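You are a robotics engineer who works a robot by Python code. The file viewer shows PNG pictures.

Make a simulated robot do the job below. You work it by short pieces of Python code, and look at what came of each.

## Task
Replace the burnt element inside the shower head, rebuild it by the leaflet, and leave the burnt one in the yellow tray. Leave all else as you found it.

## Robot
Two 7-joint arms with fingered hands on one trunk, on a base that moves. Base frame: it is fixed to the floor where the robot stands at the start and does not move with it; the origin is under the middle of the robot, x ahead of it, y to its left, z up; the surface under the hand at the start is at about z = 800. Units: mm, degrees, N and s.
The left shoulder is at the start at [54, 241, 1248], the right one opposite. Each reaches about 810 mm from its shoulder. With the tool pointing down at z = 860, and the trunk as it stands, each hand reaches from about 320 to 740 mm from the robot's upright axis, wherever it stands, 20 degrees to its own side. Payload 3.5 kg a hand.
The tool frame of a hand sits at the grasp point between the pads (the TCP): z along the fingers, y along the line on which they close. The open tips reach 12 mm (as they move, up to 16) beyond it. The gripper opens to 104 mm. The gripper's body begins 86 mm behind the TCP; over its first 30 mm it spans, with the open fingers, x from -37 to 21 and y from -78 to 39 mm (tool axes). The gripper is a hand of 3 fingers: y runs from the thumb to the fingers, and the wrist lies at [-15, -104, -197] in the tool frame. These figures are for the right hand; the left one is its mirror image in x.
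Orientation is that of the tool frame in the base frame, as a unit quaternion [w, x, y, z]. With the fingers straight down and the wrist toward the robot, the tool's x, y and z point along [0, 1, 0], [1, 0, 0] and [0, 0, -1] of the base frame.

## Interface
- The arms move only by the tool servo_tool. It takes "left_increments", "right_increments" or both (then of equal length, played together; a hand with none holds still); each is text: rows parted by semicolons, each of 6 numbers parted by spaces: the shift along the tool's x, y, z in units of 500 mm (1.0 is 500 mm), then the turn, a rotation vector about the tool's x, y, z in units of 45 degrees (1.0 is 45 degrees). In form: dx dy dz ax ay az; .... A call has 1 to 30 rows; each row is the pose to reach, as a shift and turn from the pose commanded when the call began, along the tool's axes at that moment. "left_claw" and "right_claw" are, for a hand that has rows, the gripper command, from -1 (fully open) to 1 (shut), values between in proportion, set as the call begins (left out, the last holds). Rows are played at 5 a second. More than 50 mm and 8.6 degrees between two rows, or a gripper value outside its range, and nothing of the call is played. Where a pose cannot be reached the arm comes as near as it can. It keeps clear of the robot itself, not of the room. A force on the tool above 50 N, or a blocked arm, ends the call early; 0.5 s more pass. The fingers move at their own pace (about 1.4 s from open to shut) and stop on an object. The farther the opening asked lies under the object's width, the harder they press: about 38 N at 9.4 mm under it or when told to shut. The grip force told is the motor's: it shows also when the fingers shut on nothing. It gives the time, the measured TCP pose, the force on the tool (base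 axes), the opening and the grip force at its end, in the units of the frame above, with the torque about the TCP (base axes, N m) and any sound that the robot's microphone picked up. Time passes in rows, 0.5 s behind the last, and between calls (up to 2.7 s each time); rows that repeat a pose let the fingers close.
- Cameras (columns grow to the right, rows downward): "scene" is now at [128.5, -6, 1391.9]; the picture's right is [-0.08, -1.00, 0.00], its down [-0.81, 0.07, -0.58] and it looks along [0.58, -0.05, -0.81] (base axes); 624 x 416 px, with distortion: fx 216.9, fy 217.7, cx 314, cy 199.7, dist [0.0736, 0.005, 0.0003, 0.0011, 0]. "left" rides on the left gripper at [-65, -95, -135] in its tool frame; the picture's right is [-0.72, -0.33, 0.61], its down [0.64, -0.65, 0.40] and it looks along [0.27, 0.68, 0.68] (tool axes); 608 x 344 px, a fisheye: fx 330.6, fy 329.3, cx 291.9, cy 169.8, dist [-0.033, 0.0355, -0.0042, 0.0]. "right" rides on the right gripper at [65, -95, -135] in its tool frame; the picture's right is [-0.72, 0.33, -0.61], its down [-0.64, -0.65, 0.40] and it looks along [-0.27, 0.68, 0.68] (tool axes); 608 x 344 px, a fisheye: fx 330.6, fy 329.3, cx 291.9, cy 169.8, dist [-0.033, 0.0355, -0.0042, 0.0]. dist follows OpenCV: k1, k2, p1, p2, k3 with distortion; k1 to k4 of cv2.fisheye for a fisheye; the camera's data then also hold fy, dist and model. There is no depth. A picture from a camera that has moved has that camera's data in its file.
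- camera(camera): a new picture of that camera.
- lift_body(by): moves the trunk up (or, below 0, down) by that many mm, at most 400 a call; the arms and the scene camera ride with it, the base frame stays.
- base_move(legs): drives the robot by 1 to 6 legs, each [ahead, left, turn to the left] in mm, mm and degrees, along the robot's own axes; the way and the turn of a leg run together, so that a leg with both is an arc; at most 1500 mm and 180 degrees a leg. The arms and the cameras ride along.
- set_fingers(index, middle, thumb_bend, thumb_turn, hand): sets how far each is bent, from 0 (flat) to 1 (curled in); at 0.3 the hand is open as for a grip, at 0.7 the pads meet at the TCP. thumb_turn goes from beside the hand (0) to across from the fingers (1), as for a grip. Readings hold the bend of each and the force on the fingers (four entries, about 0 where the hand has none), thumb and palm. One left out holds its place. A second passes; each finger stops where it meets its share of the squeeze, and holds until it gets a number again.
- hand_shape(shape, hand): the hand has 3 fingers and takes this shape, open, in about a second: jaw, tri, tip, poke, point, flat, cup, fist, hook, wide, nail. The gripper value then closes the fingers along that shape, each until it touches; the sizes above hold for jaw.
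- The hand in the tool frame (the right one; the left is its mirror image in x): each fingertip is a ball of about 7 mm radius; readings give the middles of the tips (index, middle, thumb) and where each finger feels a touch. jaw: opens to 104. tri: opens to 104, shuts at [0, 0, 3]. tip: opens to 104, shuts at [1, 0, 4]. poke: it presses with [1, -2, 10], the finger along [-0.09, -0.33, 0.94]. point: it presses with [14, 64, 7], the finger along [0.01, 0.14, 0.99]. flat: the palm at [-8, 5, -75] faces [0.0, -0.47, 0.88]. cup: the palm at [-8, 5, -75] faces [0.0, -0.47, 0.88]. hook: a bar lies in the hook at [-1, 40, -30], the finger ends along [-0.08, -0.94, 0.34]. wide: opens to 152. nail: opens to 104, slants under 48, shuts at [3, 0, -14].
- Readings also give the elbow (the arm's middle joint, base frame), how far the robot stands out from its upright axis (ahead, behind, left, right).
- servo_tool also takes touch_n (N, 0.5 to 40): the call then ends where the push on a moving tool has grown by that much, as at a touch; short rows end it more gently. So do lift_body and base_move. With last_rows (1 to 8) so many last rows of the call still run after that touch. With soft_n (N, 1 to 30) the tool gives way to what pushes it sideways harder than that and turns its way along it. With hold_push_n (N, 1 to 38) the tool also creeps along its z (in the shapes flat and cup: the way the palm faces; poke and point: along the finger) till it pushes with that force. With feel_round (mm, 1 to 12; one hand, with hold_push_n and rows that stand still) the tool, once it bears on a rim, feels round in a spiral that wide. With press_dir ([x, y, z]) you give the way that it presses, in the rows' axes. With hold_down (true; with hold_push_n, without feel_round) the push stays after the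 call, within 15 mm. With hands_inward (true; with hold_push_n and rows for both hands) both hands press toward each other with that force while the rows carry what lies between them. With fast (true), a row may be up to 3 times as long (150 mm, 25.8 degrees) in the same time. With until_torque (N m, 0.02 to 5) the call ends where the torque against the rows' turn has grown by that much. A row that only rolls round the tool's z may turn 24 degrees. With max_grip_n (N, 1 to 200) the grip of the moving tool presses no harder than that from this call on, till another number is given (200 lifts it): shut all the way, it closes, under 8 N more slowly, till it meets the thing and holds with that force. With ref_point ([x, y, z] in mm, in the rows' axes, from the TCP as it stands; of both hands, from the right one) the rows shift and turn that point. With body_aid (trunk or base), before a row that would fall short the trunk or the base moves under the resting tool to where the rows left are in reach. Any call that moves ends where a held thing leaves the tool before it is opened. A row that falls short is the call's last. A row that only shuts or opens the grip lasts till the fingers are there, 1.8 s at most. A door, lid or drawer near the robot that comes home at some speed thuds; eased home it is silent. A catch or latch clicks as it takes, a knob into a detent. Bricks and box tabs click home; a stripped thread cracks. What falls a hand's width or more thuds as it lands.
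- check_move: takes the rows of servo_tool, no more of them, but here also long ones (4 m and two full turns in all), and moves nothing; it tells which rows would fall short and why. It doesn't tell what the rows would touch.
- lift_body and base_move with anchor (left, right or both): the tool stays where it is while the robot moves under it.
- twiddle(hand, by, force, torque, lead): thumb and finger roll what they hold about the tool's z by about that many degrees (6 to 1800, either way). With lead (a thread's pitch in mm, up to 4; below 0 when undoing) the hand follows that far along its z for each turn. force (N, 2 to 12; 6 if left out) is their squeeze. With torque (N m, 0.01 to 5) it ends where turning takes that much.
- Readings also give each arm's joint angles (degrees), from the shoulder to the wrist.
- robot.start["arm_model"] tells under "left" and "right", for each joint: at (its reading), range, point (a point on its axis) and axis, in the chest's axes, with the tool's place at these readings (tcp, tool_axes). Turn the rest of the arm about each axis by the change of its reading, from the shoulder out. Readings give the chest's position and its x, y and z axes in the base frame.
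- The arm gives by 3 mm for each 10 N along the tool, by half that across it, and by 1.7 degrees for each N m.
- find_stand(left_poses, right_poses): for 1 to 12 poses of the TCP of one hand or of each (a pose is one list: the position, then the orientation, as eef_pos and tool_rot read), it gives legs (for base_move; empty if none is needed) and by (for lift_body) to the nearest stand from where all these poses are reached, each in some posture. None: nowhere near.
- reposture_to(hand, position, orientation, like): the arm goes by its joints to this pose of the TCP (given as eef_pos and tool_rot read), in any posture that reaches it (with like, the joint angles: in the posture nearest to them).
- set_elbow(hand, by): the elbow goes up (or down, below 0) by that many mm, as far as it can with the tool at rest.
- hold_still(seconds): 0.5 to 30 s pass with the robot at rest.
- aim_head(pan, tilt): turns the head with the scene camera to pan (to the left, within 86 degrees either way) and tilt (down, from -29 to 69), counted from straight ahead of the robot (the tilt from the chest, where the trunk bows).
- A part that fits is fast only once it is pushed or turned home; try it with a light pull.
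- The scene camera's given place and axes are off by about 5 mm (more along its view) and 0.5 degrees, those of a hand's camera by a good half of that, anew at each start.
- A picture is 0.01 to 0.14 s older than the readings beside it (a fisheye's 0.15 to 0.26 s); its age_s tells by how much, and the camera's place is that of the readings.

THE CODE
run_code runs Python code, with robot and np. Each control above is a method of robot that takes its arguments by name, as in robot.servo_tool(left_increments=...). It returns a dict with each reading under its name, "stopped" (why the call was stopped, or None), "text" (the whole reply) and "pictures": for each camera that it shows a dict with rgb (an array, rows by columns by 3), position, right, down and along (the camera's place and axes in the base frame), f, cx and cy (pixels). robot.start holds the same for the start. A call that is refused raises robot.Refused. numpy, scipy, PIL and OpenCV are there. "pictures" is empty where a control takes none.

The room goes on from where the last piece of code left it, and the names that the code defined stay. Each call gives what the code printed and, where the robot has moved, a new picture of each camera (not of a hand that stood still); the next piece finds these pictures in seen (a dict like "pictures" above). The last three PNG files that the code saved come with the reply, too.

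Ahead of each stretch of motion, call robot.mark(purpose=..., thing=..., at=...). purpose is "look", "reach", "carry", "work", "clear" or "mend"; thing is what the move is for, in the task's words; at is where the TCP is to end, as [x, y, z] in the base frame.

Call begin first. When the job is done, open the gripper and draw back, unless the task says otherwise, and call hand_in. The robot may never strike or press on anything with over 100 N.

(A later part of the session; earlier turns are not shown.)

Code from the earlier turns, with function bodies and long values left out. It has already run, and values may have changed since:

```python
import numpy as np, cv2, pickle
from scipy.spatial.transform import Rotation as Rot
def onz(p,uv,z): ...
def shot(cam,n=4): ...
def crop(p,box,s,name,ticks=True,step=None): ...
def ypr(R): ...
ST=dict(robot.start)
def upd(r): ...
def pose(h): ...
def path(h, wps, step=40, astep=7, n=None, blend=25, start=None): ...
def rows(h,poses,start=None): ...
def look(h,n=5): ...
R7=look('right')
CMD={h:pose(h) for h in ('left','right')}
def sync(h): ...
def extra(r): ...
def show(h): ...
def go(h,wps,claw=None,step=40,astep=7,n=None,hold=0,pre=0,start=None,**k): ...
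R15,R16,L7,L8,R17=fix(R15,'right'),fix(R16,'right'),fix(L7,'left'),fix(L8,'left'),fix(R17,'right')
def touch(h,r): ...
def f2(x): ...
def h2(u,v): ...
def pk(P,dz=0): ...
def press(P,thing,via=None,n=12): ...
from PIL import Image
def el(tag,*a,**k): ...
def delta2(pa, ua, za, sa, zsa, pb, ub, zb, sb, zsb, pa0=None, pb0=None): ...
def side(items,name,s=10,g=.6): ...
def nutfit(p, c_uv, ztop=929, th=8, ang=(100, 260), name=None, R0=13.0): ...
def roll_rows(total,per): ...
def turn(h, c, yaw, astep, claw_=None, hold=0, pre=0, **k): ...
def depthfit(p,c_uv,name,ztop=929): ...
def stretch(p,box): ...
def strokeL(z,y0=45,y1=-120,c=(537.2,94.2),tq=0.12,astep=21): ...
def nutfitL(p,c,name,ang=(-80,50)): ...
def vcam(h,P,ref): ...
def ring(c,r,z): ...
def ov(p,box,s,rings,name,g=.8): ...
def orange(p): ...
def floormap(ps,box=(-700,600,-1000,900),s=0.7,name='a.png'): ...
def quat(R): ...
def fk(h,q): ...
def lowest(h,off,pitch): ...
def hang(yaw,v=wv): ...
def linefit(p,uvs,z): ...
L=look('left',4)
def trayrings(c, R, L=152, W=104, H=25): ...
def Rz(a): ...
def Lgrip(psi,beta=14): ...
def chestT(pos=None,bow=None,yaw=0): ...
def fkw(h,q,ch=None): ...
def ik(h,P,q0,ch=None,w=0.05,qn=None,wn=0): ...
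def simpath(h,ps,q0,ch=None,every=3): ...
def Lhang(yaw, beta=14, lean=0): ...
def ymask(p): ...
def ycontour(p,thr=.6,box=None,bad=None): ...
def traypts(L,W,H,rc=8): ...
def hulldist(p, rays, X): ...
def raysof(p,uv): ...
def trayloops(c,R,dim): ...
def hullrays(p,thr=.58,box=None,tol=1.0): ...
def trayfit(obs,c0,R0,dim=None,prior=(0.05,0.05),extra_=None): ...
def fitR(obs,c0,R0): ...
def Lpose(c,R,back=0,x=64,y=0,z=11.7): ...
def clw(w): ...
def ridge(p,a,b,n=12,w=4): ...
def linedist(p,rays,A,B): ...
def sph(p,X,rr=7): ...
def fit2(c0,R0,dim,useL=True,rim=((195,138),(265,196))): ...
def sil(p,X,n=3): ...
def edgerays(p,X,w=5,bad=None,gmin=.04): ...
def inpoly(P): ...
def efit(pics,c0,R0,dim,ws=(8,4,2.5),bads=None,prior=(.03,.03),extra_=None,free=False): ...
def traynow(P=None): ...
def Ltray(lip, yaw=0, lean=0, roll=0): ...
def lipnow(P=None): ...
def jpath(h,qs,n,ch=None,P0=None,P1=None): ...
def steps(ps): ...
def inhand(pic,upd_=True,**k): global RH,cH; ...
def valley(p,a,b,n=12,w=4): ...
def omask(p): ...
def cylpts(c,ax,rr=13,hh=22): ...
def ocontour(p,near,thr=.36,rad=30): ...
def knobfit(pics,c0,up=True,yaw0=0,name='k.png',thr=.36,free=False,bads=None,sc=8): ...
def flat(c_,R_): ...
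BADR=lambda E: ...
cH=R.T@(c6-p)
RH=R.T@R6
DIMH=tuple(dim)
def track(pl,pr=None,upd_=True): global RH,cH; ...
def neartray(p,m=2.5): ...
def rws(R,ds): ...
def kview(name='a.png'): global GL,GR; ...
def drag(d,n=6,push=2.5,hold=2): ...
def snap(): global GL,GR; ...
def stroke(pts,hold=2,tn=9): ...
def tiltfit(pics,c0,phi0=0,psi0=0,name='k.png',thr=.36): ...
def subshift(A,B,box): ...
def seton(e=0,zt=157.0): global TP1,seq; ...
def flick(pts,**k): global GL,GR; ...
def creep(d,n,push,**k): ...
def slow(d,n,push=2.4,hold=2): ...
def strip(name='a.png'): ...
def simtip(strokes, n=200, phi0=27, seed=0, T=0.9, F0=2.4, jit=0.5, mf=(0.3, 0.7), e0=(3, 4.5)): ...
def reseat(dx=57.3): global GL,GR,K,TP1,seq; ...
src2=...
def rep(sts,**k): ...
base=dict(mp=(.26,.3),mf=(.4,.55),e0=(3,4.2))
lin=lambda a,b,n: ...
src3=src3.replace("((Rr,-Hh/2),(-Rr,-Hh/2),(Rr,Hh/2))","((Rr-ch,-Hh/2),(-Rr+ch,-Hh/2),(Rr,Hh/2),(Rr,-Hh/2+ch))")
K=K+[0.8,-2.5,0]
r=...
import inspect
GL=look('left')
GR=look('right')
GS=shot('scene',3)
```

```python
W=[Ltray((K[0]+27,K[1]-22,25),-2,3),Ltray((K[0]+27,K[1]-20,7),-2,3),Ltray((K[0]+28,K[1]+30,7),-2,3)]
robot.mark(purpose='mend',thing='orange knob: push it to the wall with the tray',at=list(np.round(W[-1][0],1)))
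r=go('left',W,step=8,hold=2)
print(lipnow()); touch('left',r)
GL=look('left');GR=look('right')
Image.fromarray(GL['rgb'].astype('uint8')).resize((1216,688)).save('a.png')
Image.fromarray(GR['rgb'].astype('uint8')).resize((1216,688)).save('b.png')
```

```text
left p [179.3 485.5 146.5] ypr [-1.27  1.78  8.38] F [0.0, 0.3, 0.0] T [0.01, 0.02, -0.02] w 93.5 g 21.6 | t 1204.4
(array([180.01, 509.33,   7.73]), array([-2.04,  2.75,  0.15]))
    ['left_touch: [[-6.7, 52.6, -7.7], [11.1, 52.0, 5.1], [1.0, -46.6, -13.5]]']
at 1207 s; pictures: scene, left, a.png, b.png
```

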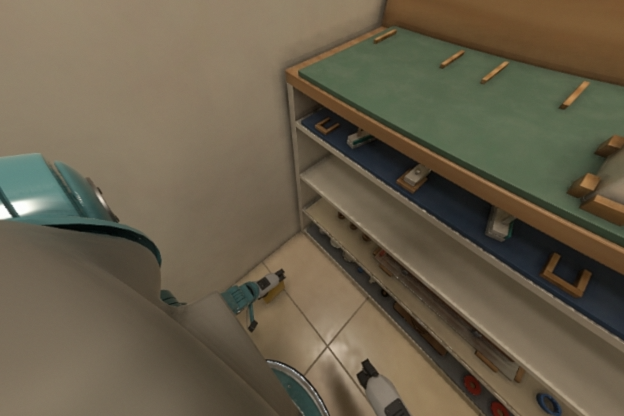

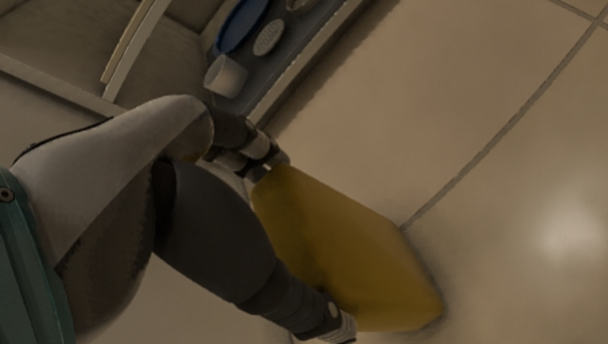

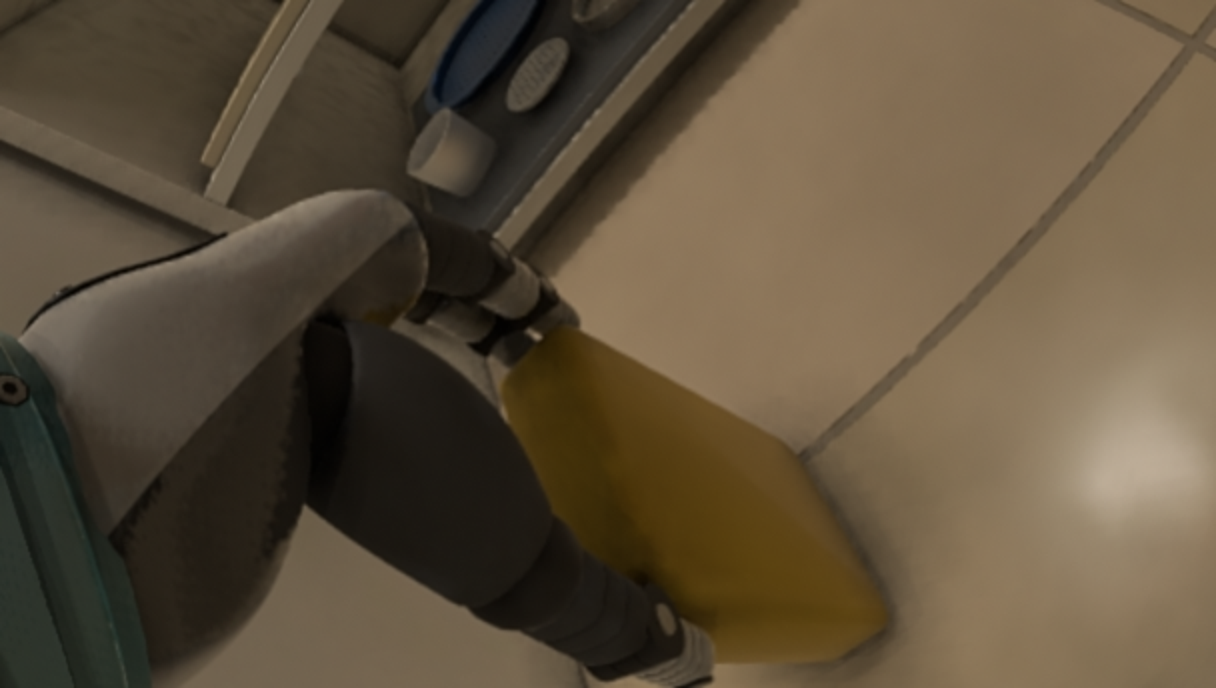

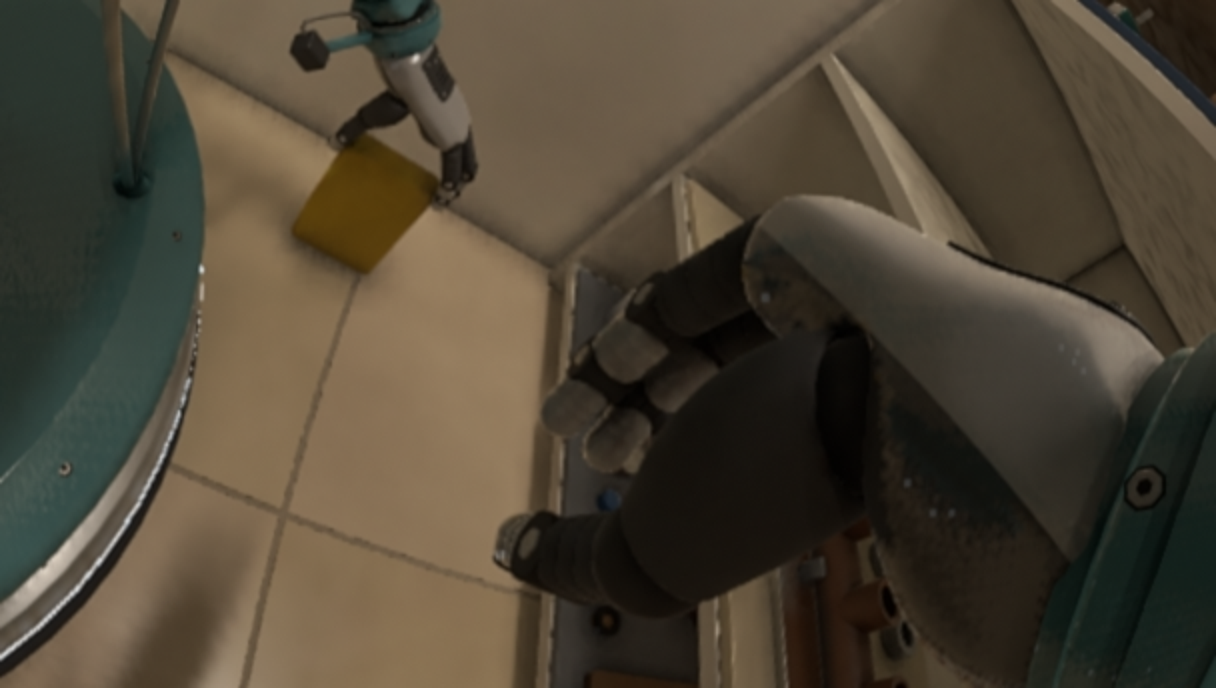

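```python
p,R=pose('left')
robot.mark(purpose='mend',thing='orange knob: push it to the wall with the tray',at=[round(p[0]-1),round(p[1]+110),round(p[2])])
r=upd(robot.base_move(legs=[[0,110,0]],touch_n=6)); sync('left'); sync('right')
print(r['stopped'],r['robot x, y, heading'],r['stands out']); show('left'); print(lipnow()); touch('left',r)
r=upd(robot.hold_still(seconds=.5))
GL=look('left');GR=look('right')
Image.fromarray(GL['rgb'].astype('uint8')).resize((1216,688)).save('a.png')
Image.fromarray(GR['rgb'].astype('uint8')).resize((1216,688)).save('b.png')
```

```text
None [-136.7, 274.8, 0.4] [393.0, 240.0, 358.0, 512.0]
left p [177.3 599.3 145.1] ypr [-1.3  2.1  8.7] F [0.3, 0.8, 0.1] T [0.0, -0.04, 0.0] w 95.0 g 21.8 | t 1210.3
(array([178.81, 623.9 ,   6.47]), array([-2.04,  3.08, -0.16]))
    ['left_touch: [[-6.3, 52.6, -7.0], [12.4, 51.9, 5.0], [0.6, -47.7, -12.3]]']
at 1211 s; pictures: scene, right, left, a.png, b.png
```

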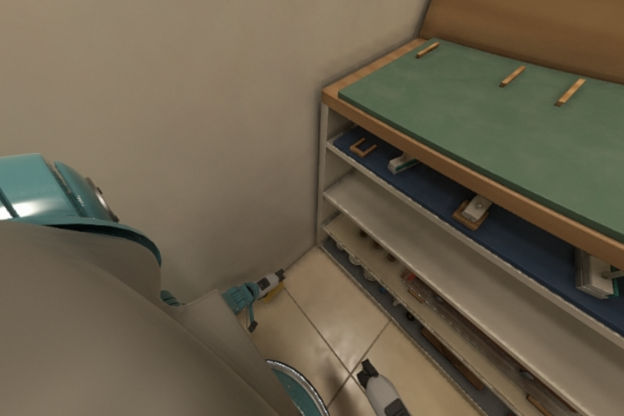

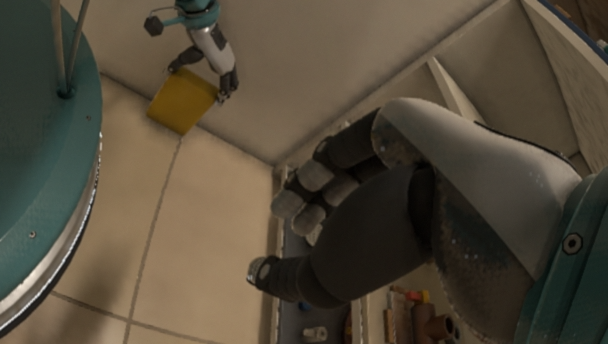

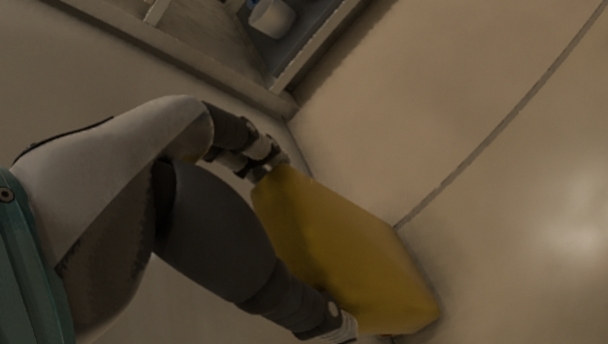

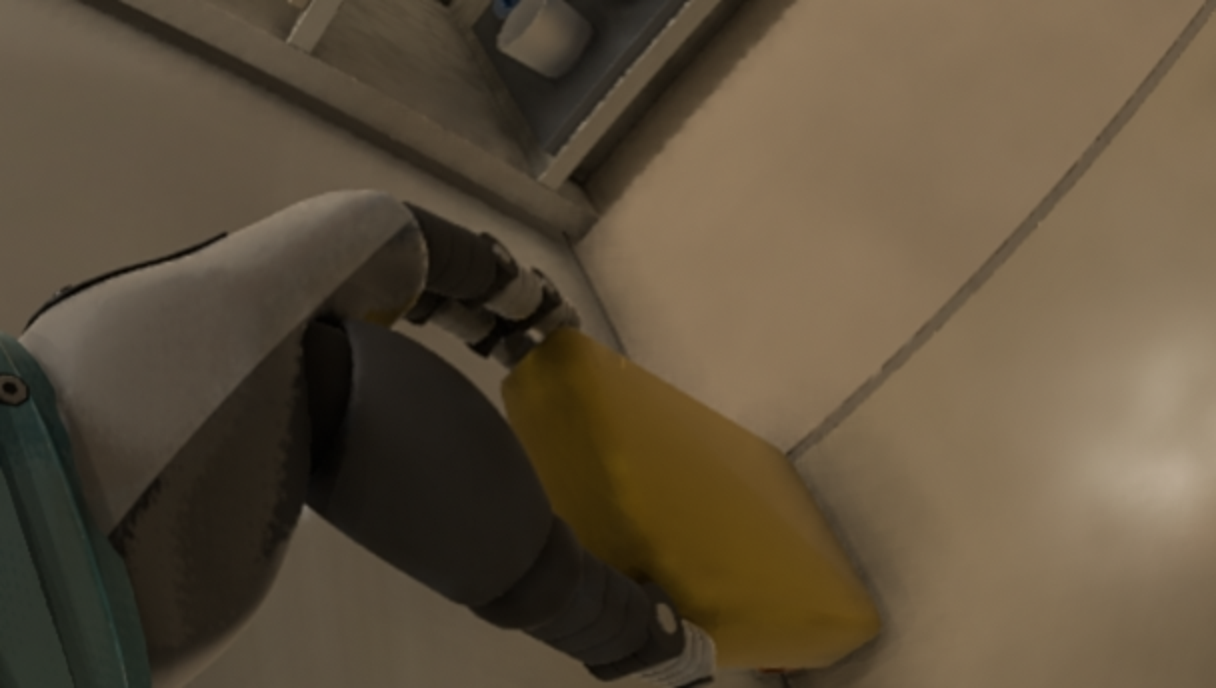

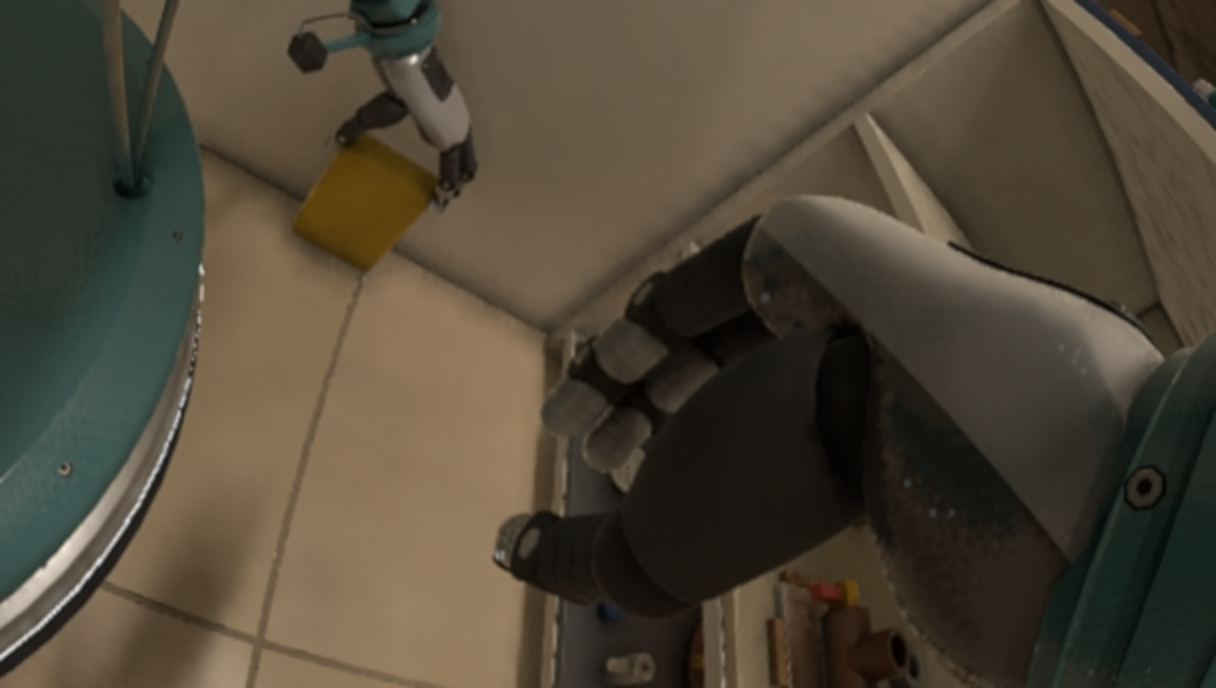

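```python
c,Rt=track(GL,GR)
crop(GL,(340,290,460,344),10,'a.png') if False else None
im=(np.clip(GL['rgb'].astype(float)/255*1.6,0,1)**.7*255).astype('uint8')
Image.fromarray(im[284:344,340:460]).resize((1440,720),Image.BICUBIC).save('a.png')
for uv in [(287,122),(300,150),(312,175),(393,340)]:
    print('L',uv,onz(GL,uv,0))
for uv in [(102,73),(125,86),(145,99),(200,125),(235,146),(270,165)]:
    print('R',uv,onz(GR,uv,0))
print(traynow(),lipnow())
```

```text
efit [ 0.4  2.6 -2.3  2.3  0.1 -0.9  0.   0.   0. ] med 0.18 [60, 56]
  lip [179.6 629.2   5.6] [-2.9  5.3  0.1] moved [ 0.7  5.5 -1.1] [-0.9  2.3  0.2]
L (287, 122) [467.82 640.55   0.  ]
L (300, 150) [402.19 644.87   0.  ]
L (312, 175) [353.04 647.48   0.  ]
L (393, 340) [134.8  655.38   0.  ]
R (102, 73) [ -1.45 662.01   0.  ]
R (125, 86) [ 60.35 658.8    0.  ]
R (145, 99) [115.13 651.32   0.  ]
R (200, 125) [257.79 657.26   0.  ]
R (235, 146) [356.43 648.04   0.  ]
R (270, 165) [461.24 644.04   0.  ]
(array([177.94, 595.79,  78.32]), array([[-0.  ,  1.  ,  0.05],
       [-0.09, -0.05,  0.99],
       [ 1.  , -0.  ,  0.09]])) (array([179.56, 629.17,   5.61]), array([-2.93,  5.35,  0.07]))
at 1211 s; pictures: a.png
```

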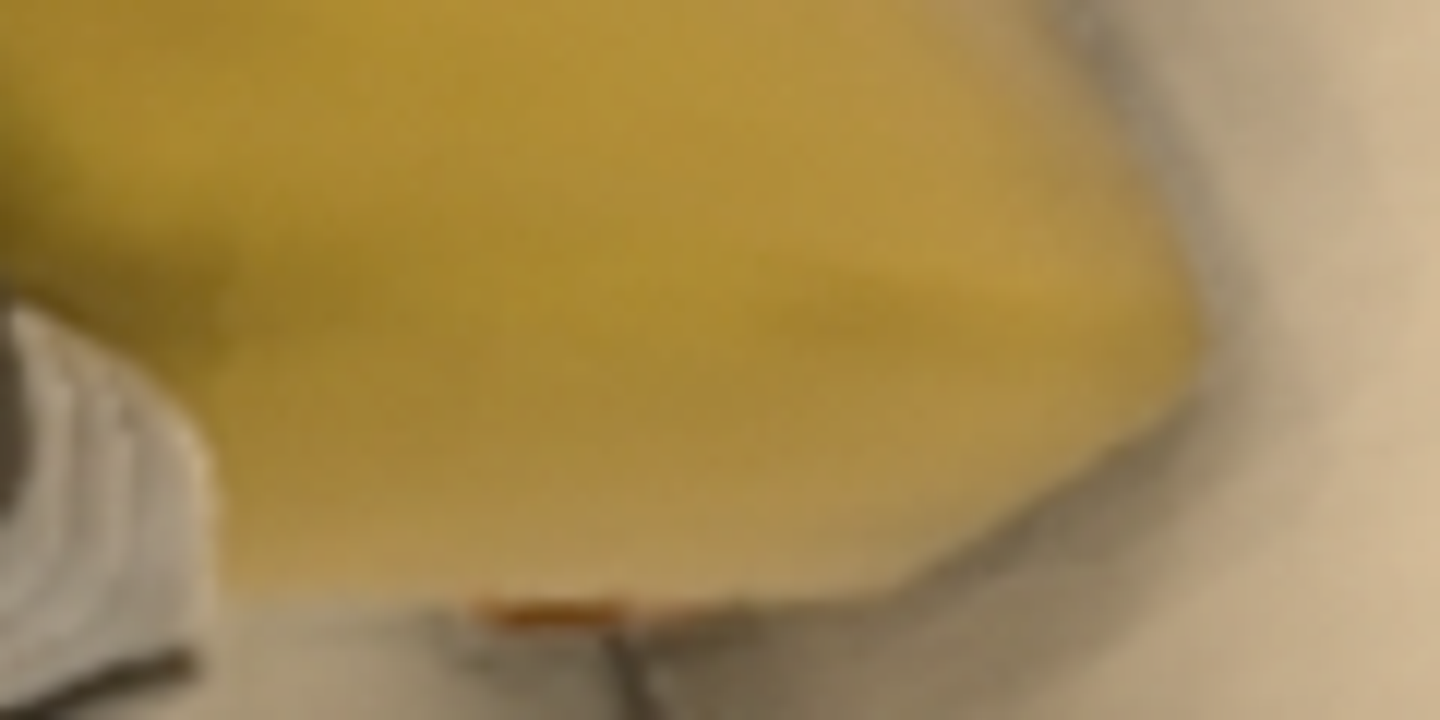

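```python
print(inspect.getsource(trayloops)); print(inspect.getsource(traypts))
c,Rt=traynow()
L=[c+l@Rt.T for l in trayloops(*DIMH)] if True else None
Kc=np.array([149,643.5,8.3])
rings=L+cylpts(Kc,[0,0,1],13.6,16.6)
ov(GL,(230,140,470,344),5,rings,'a.png',g=.6)
ov(GR,(130,50,250,150),9,rings,'b.png',g=.6)
print(GL['position'])
```

```text
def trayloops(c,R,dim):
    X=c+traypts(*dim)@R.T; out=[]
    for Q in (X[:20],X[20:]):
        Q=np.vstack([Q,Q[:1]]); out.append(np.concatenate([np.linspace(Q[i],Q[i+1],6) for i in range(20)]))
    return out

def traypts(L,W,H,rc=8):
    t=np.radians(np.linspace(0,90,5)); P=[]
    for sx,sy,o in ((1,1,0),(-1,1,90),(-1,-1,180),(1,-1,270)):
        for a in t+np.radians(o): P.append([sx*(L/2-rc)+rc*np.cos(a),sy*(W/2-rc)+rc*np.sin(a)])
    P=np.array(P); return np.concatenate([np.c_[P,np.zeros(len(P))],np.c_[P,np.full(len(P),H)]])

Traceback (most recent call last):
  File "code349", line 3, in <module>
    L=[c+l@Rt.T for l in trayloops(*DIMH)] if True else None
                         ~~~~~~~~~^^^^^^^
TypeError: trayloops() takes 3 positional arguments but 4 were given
at 1211 s; pictures: none, as the robot has not moved
```

```python
c,Rt=traynow()
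Kc=np.array([149,643.5,8.3])
rings=trayloops(c,Rt,DIMH)+cylpts(Kc,[0,0,1],13.6,16.6)
ov(GL,(230,140,470,344),5,rings,'a.png',g=.6)
ov(GR,(130,50,250,150),9,rings,'b.png',g=.6)
print(GL['position'])
```

```text
[ 77.55 515.49 263.92]
at 1211 s; pictures: a.png, b.png
```

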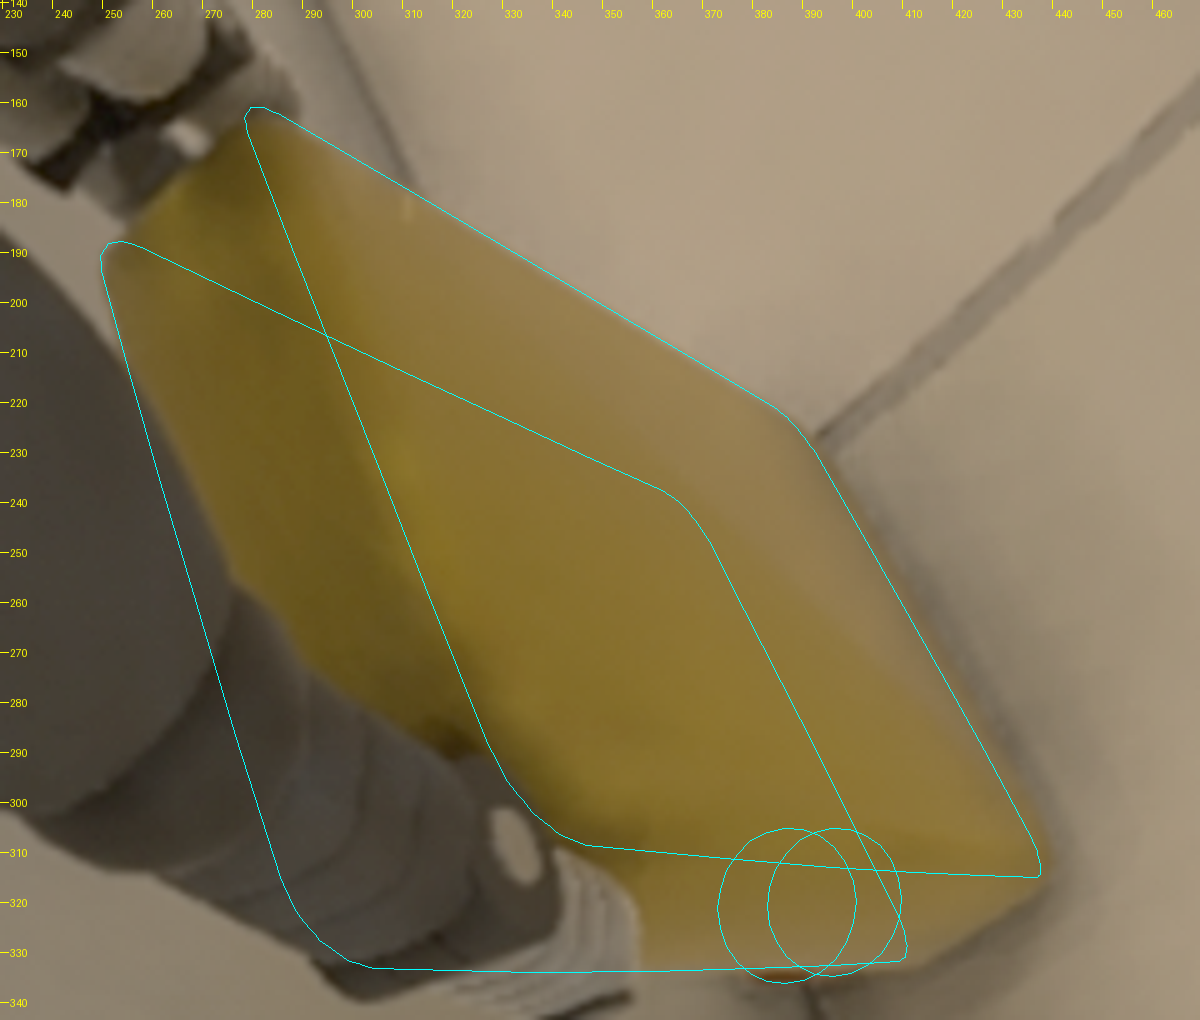

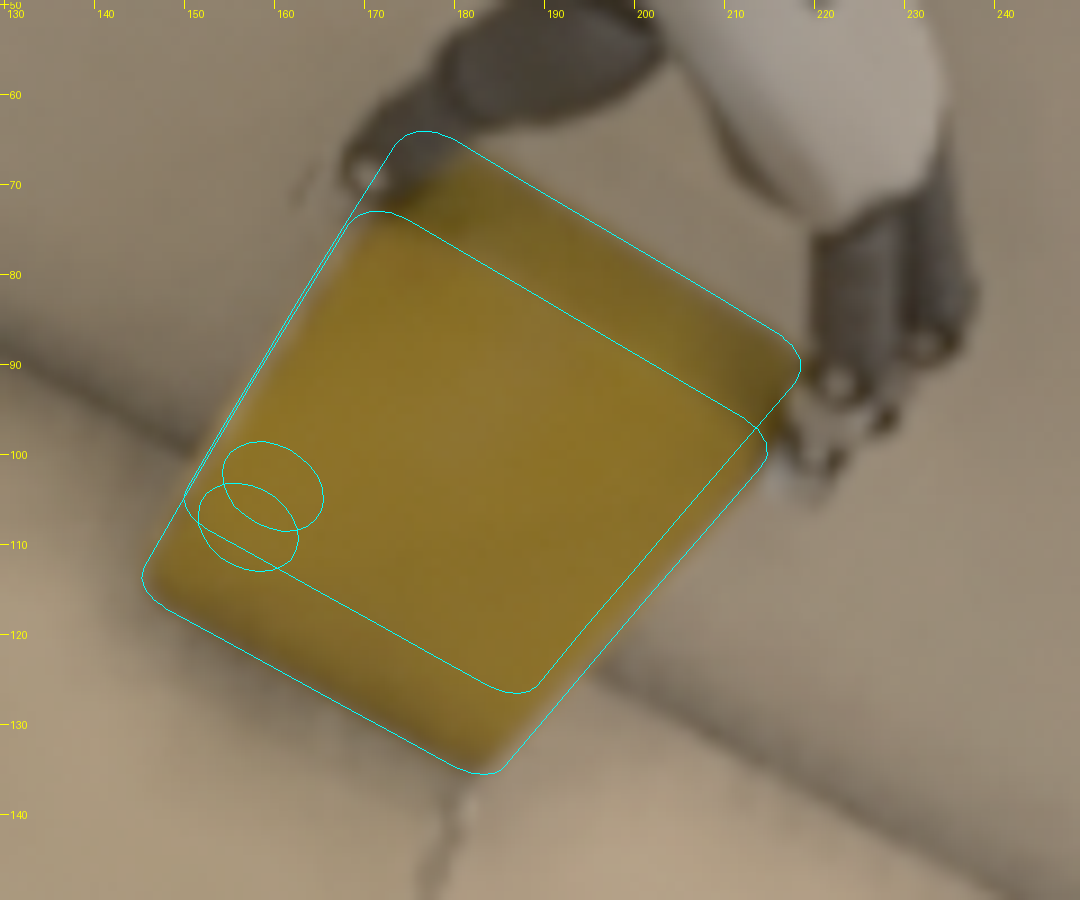

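```python
def fm(s=2):
    r=upd(robot.hold_still(seconds=s)); f=np.array(r['left_mean force']); print('  mean F',f,'T',r['left_ft_torque'],'w',r['left_gripper_width'],r.get('left_touch')); return f
print(np.round(cH,1)); print(np.round(RH,3))
F0=fm(1.5)
p,R=pose('left')
Rx=lambda a:Rz(-2)@Rot.from_euler('x',a,degrees=True).as_matrix()@Rz(2)
P1=(p+[0,3,0],Rx(1.5)@R)
print(lipnow(P1))
robot.mark(purpose='mend',thing='yellow tray: bring it upright in the grip against the knob at the wall',at=list(np.round(P1[0],1)))
r=go('left',[P1],n=5,hold=4)
print(r.get('left_mean force'))
GL=look('left');GR=look('right'); track(GL,GR); touch('left',r)
```

```text
[-13.4  -1.7  65.7]
[[ 0.06 -0.03  1.  ]
 [ 0.04  1.    0.03]
 [-1.    0.03  0.06]]
  mean F [-0.21 -0.15  0.11] T [-0.04, 0.0, 0.02] w 95.0 [[-6.9, 53.1, -6.9], [11.2, 52.0, 4.7], [1.3, -47.2, -13.3]]
(array([179.68, 635.92,   6.45]), array([-2.94,  6.85,  0.09]))
left p [178.2 601.9 145.8] ypr [-1.31  1.92 10.01] F [0.1, -0.6, -0.4] T [-0.03, 0.03, 0.02] w 95.0 g 22.4 | t 1214.2
[0.14, -0.07, -0.02]
 efit [ 0.9 -3.1  0.1 -2.6 -0.   0.1  0.   0.   0. ] med 0.18 [64, 57]
  lip [181.  628.7   5.4] [-2.8  4.   0.1] moved [ 0.9 -6.5 -1.4] [ 0.1 -2.6 -0.2]
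    ['left_touch: [[-6.8, 52.8, -7.6], [11.4, 52.3, 5.4], [0.3, -47.1, -12.5]]']
at 1214 s; pictures: scene, left
```

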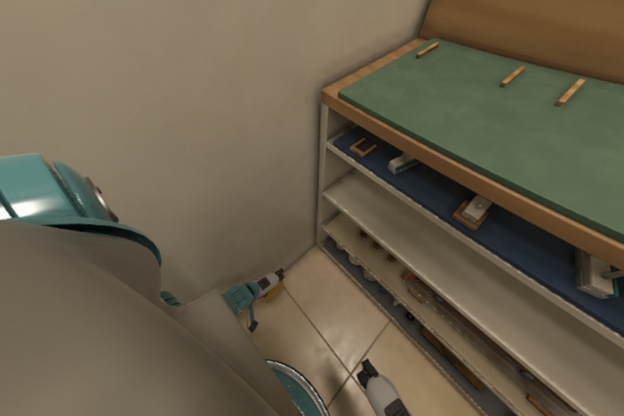

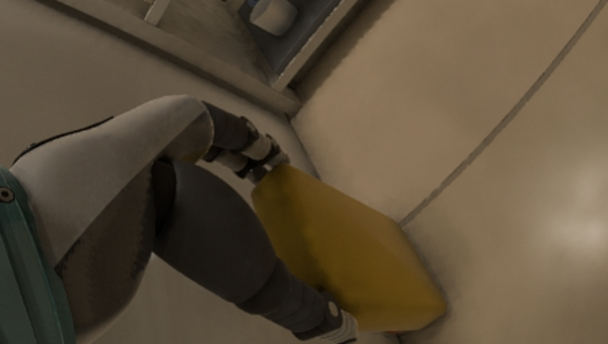

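```python
p,R=CMD['left'] if 'left' in CMD else pose('left')
print(p,ypr(R))
P1=(p+[0,5,-1],Rx(2.5)@R)
print(lipnow(P1))
r=go('left',[P1],n=6,hold=5)
print(r.get('left_mean force'))
GL=look('left');GR=look('right'); track(GL,GR); touch('left',r); f=fm(3)
GL=look('left');GR=look('right'); track(GL,GR)
```

```text
[177.57 602.18 145.31] [-1.34  2.06 10.14]
(array([180.92, 640.4 ,   5.31]), array([-2.82,  6.67,  0.01]))
left p [176.6 606.8 144.1] ypr [-1.33  2.46 12.7 ] F [0.2, -0.4, -0.5] T [-0.1, -0.02, 0.02] w 100.1 g 21.8 | t 1216.5
[0.07, -0.66, -0.17]
 efit [-1.2 -5.6 -0.8 -4.9  1.3  1.5  0.   0.   0. ] med 0.27 [75, 56]
  lip [177.1 628.2   1.5] [-1.2  1.7  0.7] moved [ -3.7 -11.9  -3.6] [ 1.5 -5.   1.1]
    ['left_touch: [[-6.5, 53.4, -7.9], [11.6, 51.3, 5.2], [1.4, -46.0, -13.1]]']
  mean F [ 0.18 -0.7   0.08] T [-0.1, 0.01, 0.03] w 100.1 [[-6.7, 53.2, -8.1], [10.1, 52.3, 5.1], [0.4, -46.8, -13.4]]
 efit [-0.3 -0.2  0.1 -0.2  0.3  0.1  0.   0.   0. ] med 0.27 [78, 56]
  lip [176.4 627.9   1.5] [-1.2  1.6  1. ] moved [-0.7 -0.4  0. ] [ 0.  -0.2  0.3]
at 1220 s; pictures: scene, left
```

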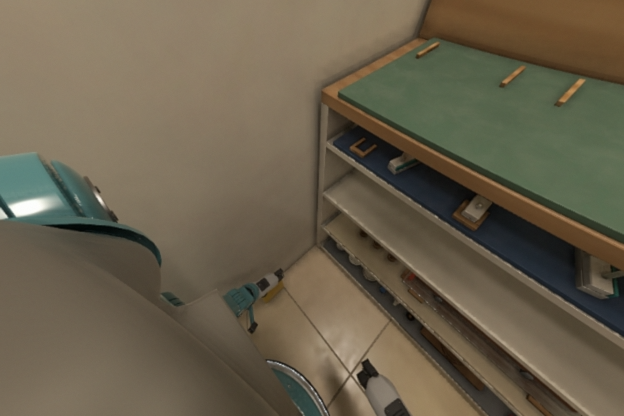

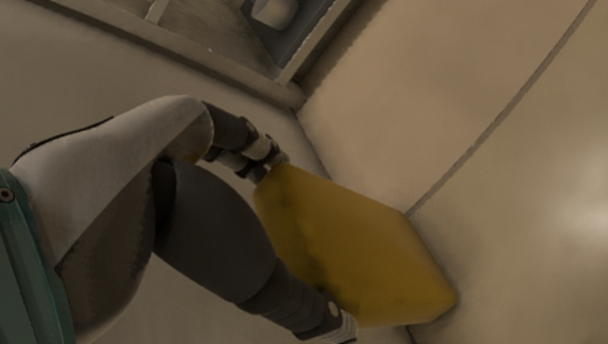

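```python
c,Rt=traynow()
rings=trayloops(c,Rt,DIMH)+cylpts(Kc,[0,0,1],13.6,16.6)
ov(GL,(230,140,470,344),5,rings,'a.png',g=.6)
ov(GR,(130,50,250,150),9,rings,'b.png',g=.6)
im=(np.clip(GL['rgb'].astype(float)/255*1.6,0,1)**.7*255).astype('uint8')
Image.fromarray(im[284:344,350:470]).resize((1440,720),Image.BICUBIC).save('c.png')
print(np.round(cH,1)); print(np.round(RH,3)); print(ST['left_joint angles'],ST['stands out'],ST['left_fingertips'],ST['left_finger forces'])
p,R=CMD['left']
for dz in (-3,-6,-10,-15):
    P=(p+[0,15,dz],Rx(3)@R)
    print(dz,robot.check_move(left_increments=rows('left',[P],(p,R)))['text'][:300])
```

```text
[-22.2  -2.2  64.5]
[[ 0.19 -0.01  0.98]
 [ 0.06  1.   -0.  ]
 [-0.98  0.06  0.19]]
[12.2, 3.0, 12.1, 37.5, -8.7, 18.7, -4.9] [391.0, 240.0, 356.0, 513.0] [[-6.0, 57.6, 1.9], [11.2, 57.2, 4.9], [2.6, -56.0, 1.9]] [9.2, 10.1, 0.0, 0.1, 18.9, 0.0]
-3 every row is in reach
left fingertips at the last pose, as now bent (base frame): [[234.0, 615.0, 140.0], [234.0, 632.0, 141.0], [122.0, 627.0, 137.0]]
-6 every row is in reach
left fingertips at the last pose, as now bent (base frame): [[234.0, 615.0, 137.0], [234.0, 632.0, 138.0], [122.0, 627.0, 134.0]]
-10 every row is in reach
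left fingertips at the last pose, as now bent (base frame): [[234.0, 615.0, 133.0], [234.0, 632.0, 134.0], [122.0, 627.0, 130.0]]
-15 every row is in reach
left fingertips at the last pose, as now bent (base frame): [[234.0, 615.0, 128.0], [234.0, 632.0, 129.0], [122.0, 627.0, 125.0]]
at 1220 s; pictures: scene, a.png, b.png, c.png
```

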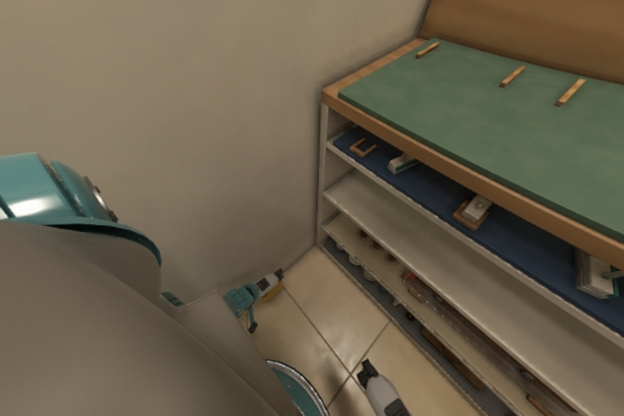

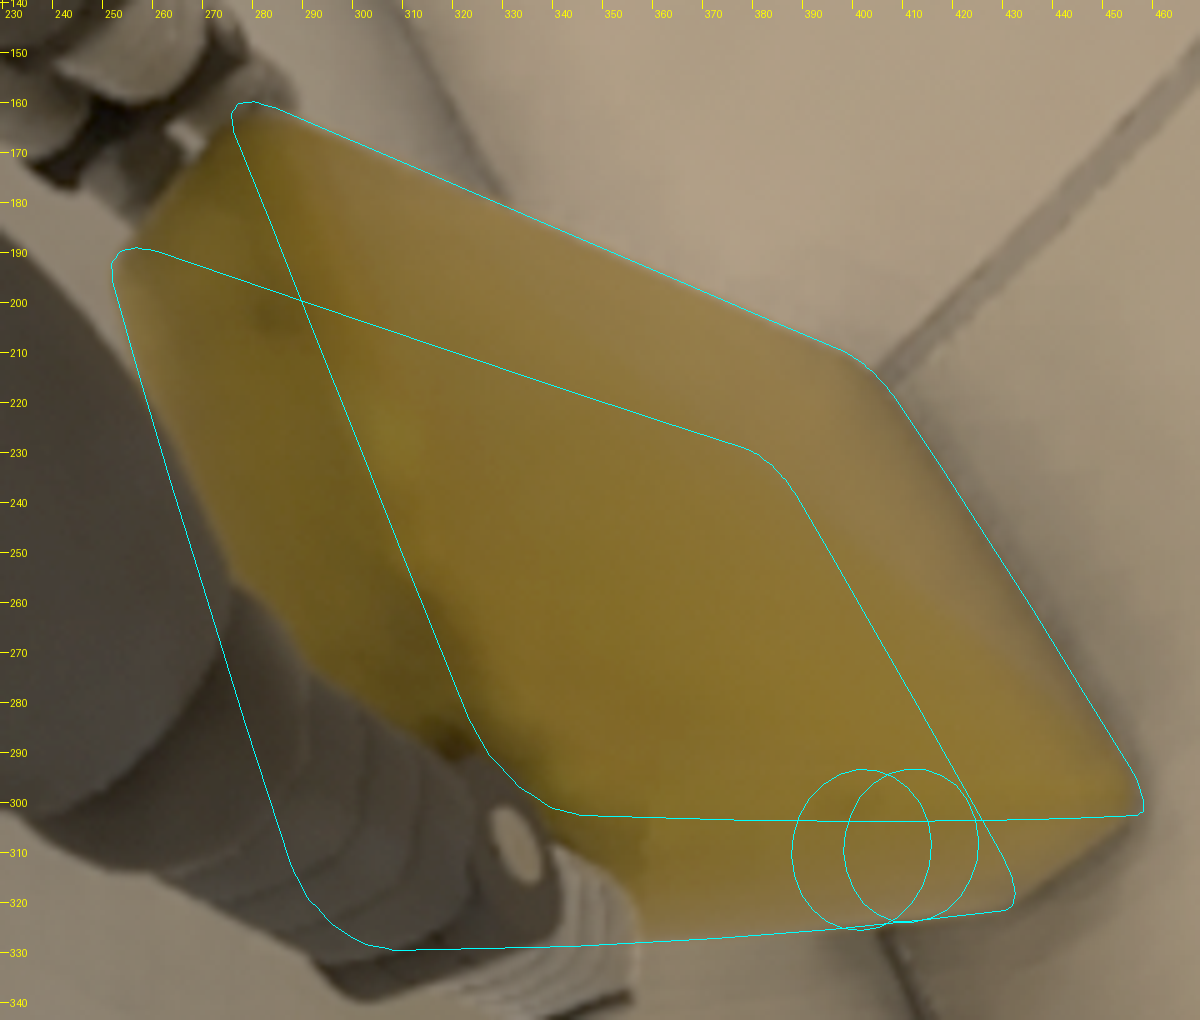

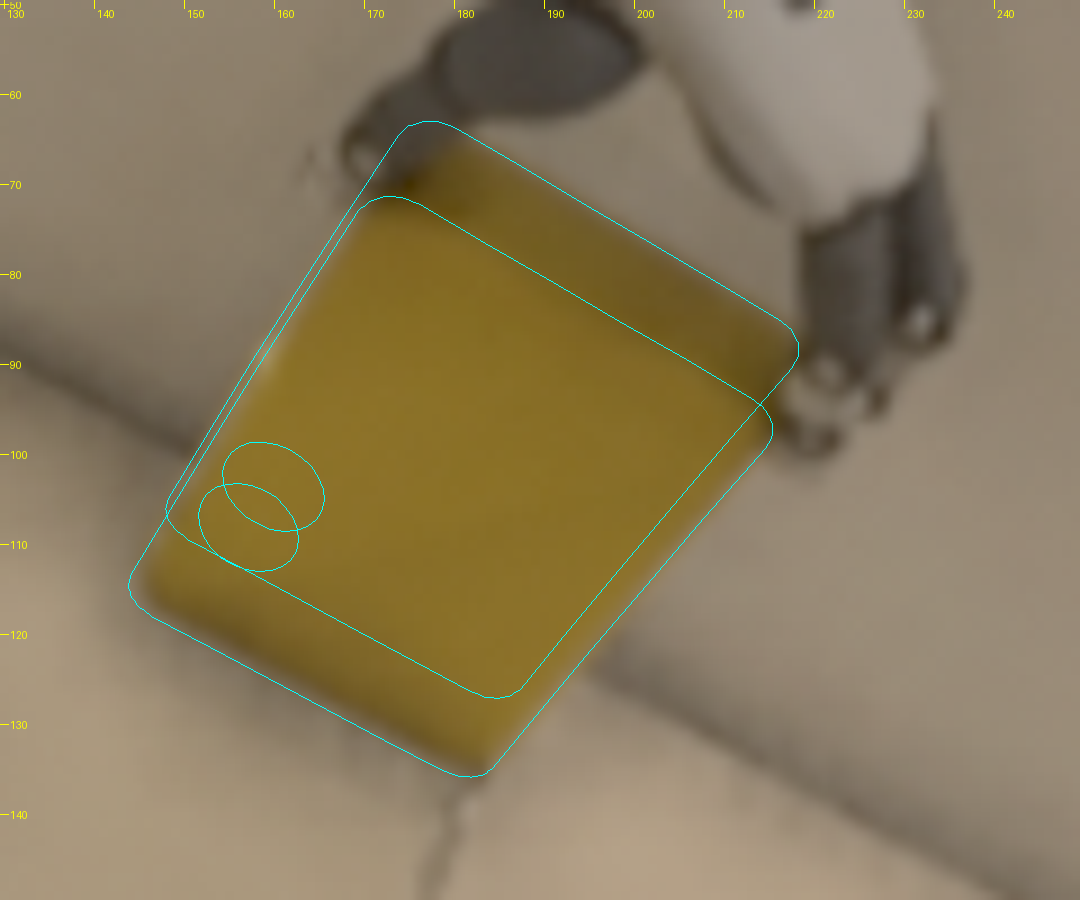

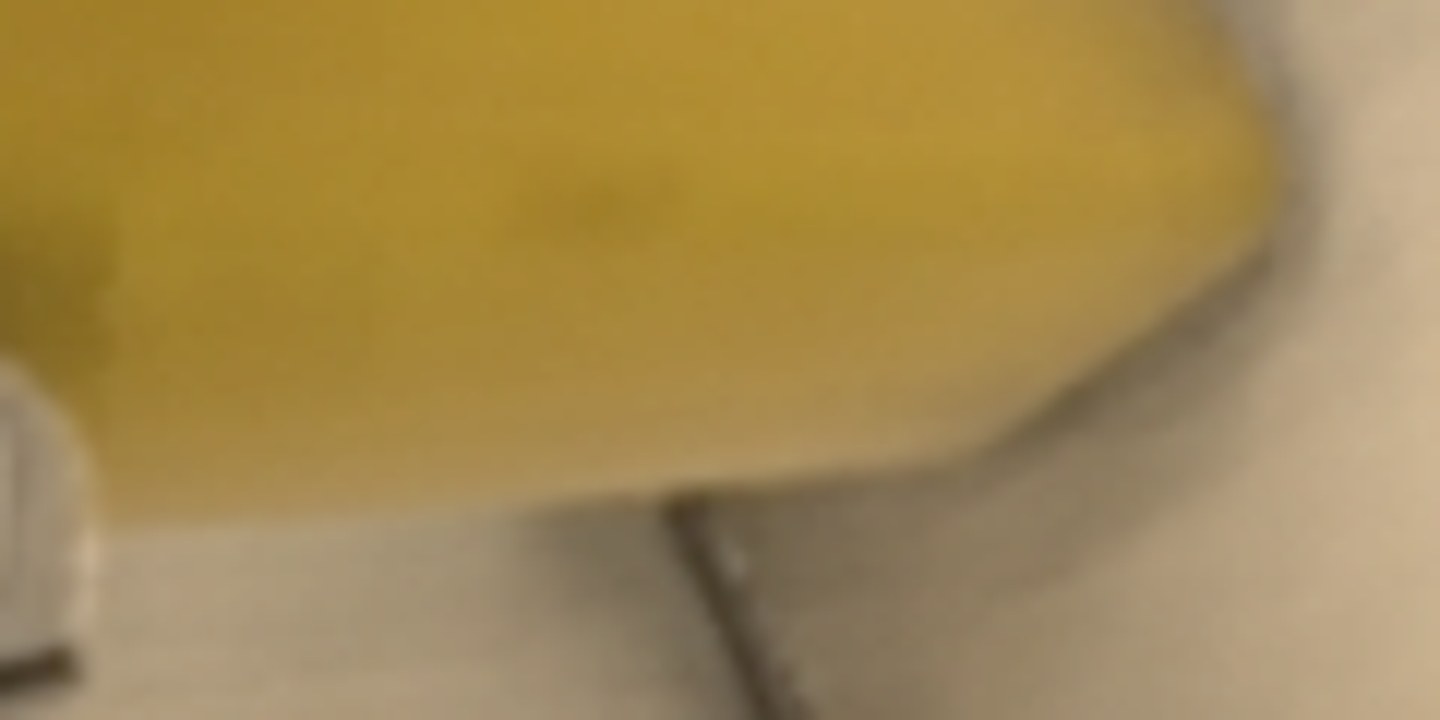

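```python
import time
def scoop(WP,n=120,seed=0,muw=(.3,1.),mut=(.25,.45),muf=(.4,.7),chh=(3,4),chr_=(2.5,3.5),tt=(2,3),Fy=(.6,1.1),ks=(.07,.15),du=2.,dz=.0,wheel=False,dt=2e-4,rec=20,lean=-1.5):
    # WP: list of strategies; each list of (t, push, z): push = hand advance beyond first touch (mm), z = height of the lip's lower edge
    rg=np.random.default_rng(seed); S=len(WP); N=S*n; U=lambda ab:np.tile(rg.uniform(*ab,n),S)
    mw,mt,mf,hh,cr,t,fy,k=map(U,(muw,mut,muf,chh,chr_,tt,Fy,ks)); off=U((-du,du))
    r,H=13.6,16.7; m=.009e-3; I=m*(3*r*r+H*H)/12; g=9810; M=.02e-3; kc=10.; cc=.008
    o=np.ones(N); VX=np.array([-r+cr,r-cr,r*o,r*o,-r*o,-r*o]); VZ=np.array([-H/2*o,-H/2*o,-H/2+hh,H/2*o,H/2*o,-H/2+hh])
    EX=np.roll(VX,-1,0)-VX; EZ=np.roll(VZ,-1,0)-VZ; L_=np.hypot(EX,EZ); NX,NZ=EZ/L_,-EX/L_; D0=NX*VX+NZ*VZ
    if wheel: x=-H/2*o; z=r*o; a=-np.pi/2*o; u0=-H
    else: x=-r*o; z=H/2*o; a=0*o; u0=-2*r
    vx=0*o; vz=0*o; w=0*o; u=u0*o; vu=0*o; pl=0*o
    T=max(p[-1][0] for p in WP); ts=np.arange(0,T,dt)
    PU=np.array([np.interp(ts,[q[0] for q in p],[q[1] for q in p]) for p in WP]); PZ=np.array([np.interp(ts,[q[0] for q in p],[q[2] for q in p]) for p in WP]); VZl=np.gradient(PZ,dt,axis=1)
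    sF=np.zeros((6,N)); sW=sF.copy(); sL=sF.copy(); sV=np.zeros((2,N)); ar=np.arange(N); out=[]
    def con(pen,vn,vt,s,mu):
        fn=np.where(pen>0,np.maximum(kc*pen-cc*vn,0),0); s=s+vt*dt; ft=-kc*s-cc*.5*vt; lim=mu*fn; ft=np.clip(ft,-lim,lim); s=np.clip(s,-lim/kc,lim/kc); return fn,ft,s
    for i in range(len(ts)):
        uh=u0+np.repeat(PU[:,i],n)+off*min(1,ts[i]/.1); zl=np.repeat(PZ[:,i],n); vl=np.repeat(VZl[:,i],n)
        c,s=np.cos(a),np.sin(a); RX=c*VX-s*VZ; RZ=s*VX+c*VZ; PX=x+RX; PZ_=z+RZ; WX=vx-w*RZ; WZ=vz+w*RX
        fn,ft,sF=con(-PZ_,WZ,WX,sF,mf); FX=ft; FZ=fn
        fn,ft,sW=con(PX,-WX,WZ,sW,mw); FX=FX-fn; FZ=FZ+ft
        p1=u-PX; p2=zl+t-PZ_; p3=PZ_-zl; ins=(p1>0)&(p2>0)&(p3>0); fr=(p1<p2)&(p1<p3); sg=np.where(p2<p3,1,-1)
        fn,ft,sL=con(np.where(ins,np.minimum(p1,np.minimum(p2,p3)),-1),np.where(fr,WX-vu,sg*(WZ-vl)),np.where(fr,WZ-vl,WX-vu),sL,mt)
        lx=np.where(fr,fn,ft); lz=np.where(fr,ft,sg*fn); pb=u-23.5-PX; lx=lx+np.where((pb>0)&(p2<0),np.maximum(kc*pb-cc*(WX-vu),0),0)
        FX=FX+lx; FZ=FZ+lz; Fu=-lx.sum(0); Fx=FX.sum(0); Fz=FZ.sum(0); Tq=(RX*FZ-RZ*FX).sum(0)
        for j in (0,1):
            dx=u-x; dz_=zl+j*t-z; bx=c*dx+s*dz_; bz=-s*dx+c*dz_; d=NX*bx+NZ*bz-D0; e=d.argmax(0); pen=-d[e,ar]; nx=c*NX[e,ar]-s*NZ[e,ar]; nz=s*NX[e,ar]+c*NZ[e,ar]
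            pen=np.where((nx<.02)&((nz<.02) if j else (nz>-.02)),pen,-1)
            rx=vx-w*dz_-vu; rz=vz+w*dx-vl; fn,ft,sV[j]=con(pen,-(rx*nx+rz*nz),-rx*nz+rz*nx,sV[j],mt); fx=-fn*nx-ft*nz; fz=-fn*nz+ft*nx
            Fx+=fx; Fz+=fz; Tq+=dx*fz-dz_*fx; Fu-=fx
        e=k*(uh-pl-u); ex=e-np.clip(e,-fy,fy); pl=pl+ex/k; Fu+=e-ex-.001*vu-np.where(u>0,kc*u,0)
        vx=vx+dt*Fx/m; vz=vz+dt*(Fz/m-g); w=w+dt*Tq/I; vu=vu+dt*Fu/M; x=x+dt*vx; z=z+dt*vz; a=a+dt*w; u=u+dt*vu
        if i%(len(ts)//rec)==0: out.append([ts[i]*o,u,zl,x,z,-np.degrees(a),e])
    ph=-np.degrees(a); ok=(x<u)&(z>zl+t+6); wh=(~ok)&(np.abs(ph-90)<8)
    return ok.reshape(S,n),wh.reshape(S,n),np.array(out).reshape(len(out),7,S,n),dict(mw=mw[:n],mt=mt[:n],eng=(hh-t)[:n],ph=ph.reshape(S,n))
t0=time.time()
fin=lambda t:[(t+.4,24,0),(t+.5,24,0)]
WP=[[(0,0,0),(.15,p,0),(.55,p,h),(.9,p+q,0)]+fin(.9) for p in (3,7) for h in (8,13,17,21) for q in (0,6)]
ok,wh,O,Pm=scoop(WP,n=60)
for w_,a_,b_ in zip(WP,ok,wh): print(w_[1:4],a_.mean().round(2),b_.mean().round(2))
print(time.time()-t0)
```

```text
[(0.15, 3, 0), (0.55, 3, 8), (0.9, 3, 0)] 0.08 0.0
[(0.15, 3, 0), (0.55, 3, 8), (0.9, 9, 0)] 0.12 0.0
[(0.15, 3, 0), (0.55, 3, 13), (0.9, 3, 0)] 0.08 0.0
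[(0.15, 3, 0), (0.55, 3, 13), (0.9, 9, 0)] 0.12 0.0
[(0.15, 3, 0), (0.55, 3, 17), (0.9, 3, 0)] 0.1 0.0
[(0.15, 3, 0), (0.55, 3, 17), (0.9, 9, 0)] 0.12 0.0
[(0.15, 3, 0), (0.55, 3, 21), (0.9, 3, 0)] 0.08 0.0
[(0.15, 3, 0), (0.55, 3, 21), (0.9, 9, 0)] 0.12 0.0
[(0.15, 7, 0), (0.55, 7, 8), (0.9, 7, 0)] 0.2 0.0
[(0.15, 7, 0), (0.55, 7, 8), (0.9, 13, 0)] 0.2 0.0
[(0.15, 7, 0), (0.55, 7, 13), (0.9, 7, 0)] 0.2 0.0
[(0.15, 7, 0), (0.55, 7, 13), (0.9, 13, 0)] 0.2 0.0
[(0.15, 7, 0), (0.55, 7, 17), (0.9, 7, 0)] 0.2 0.0
[(0.15, 7, 0), (0.55, 7, 17), (0.9, 13, 0)] 0.2 0.0
[(0.15, 7, 0), (0.55, 7, 21), (0.9, 7, 0)] 0.2 0.0
[(0.15, 7, 0), (0.55, 7, 21), (0.9, 13, 0)] 0.2 0.0
8.615580797195435
at 1220 s; pictures: none, as the robot has not moved
```

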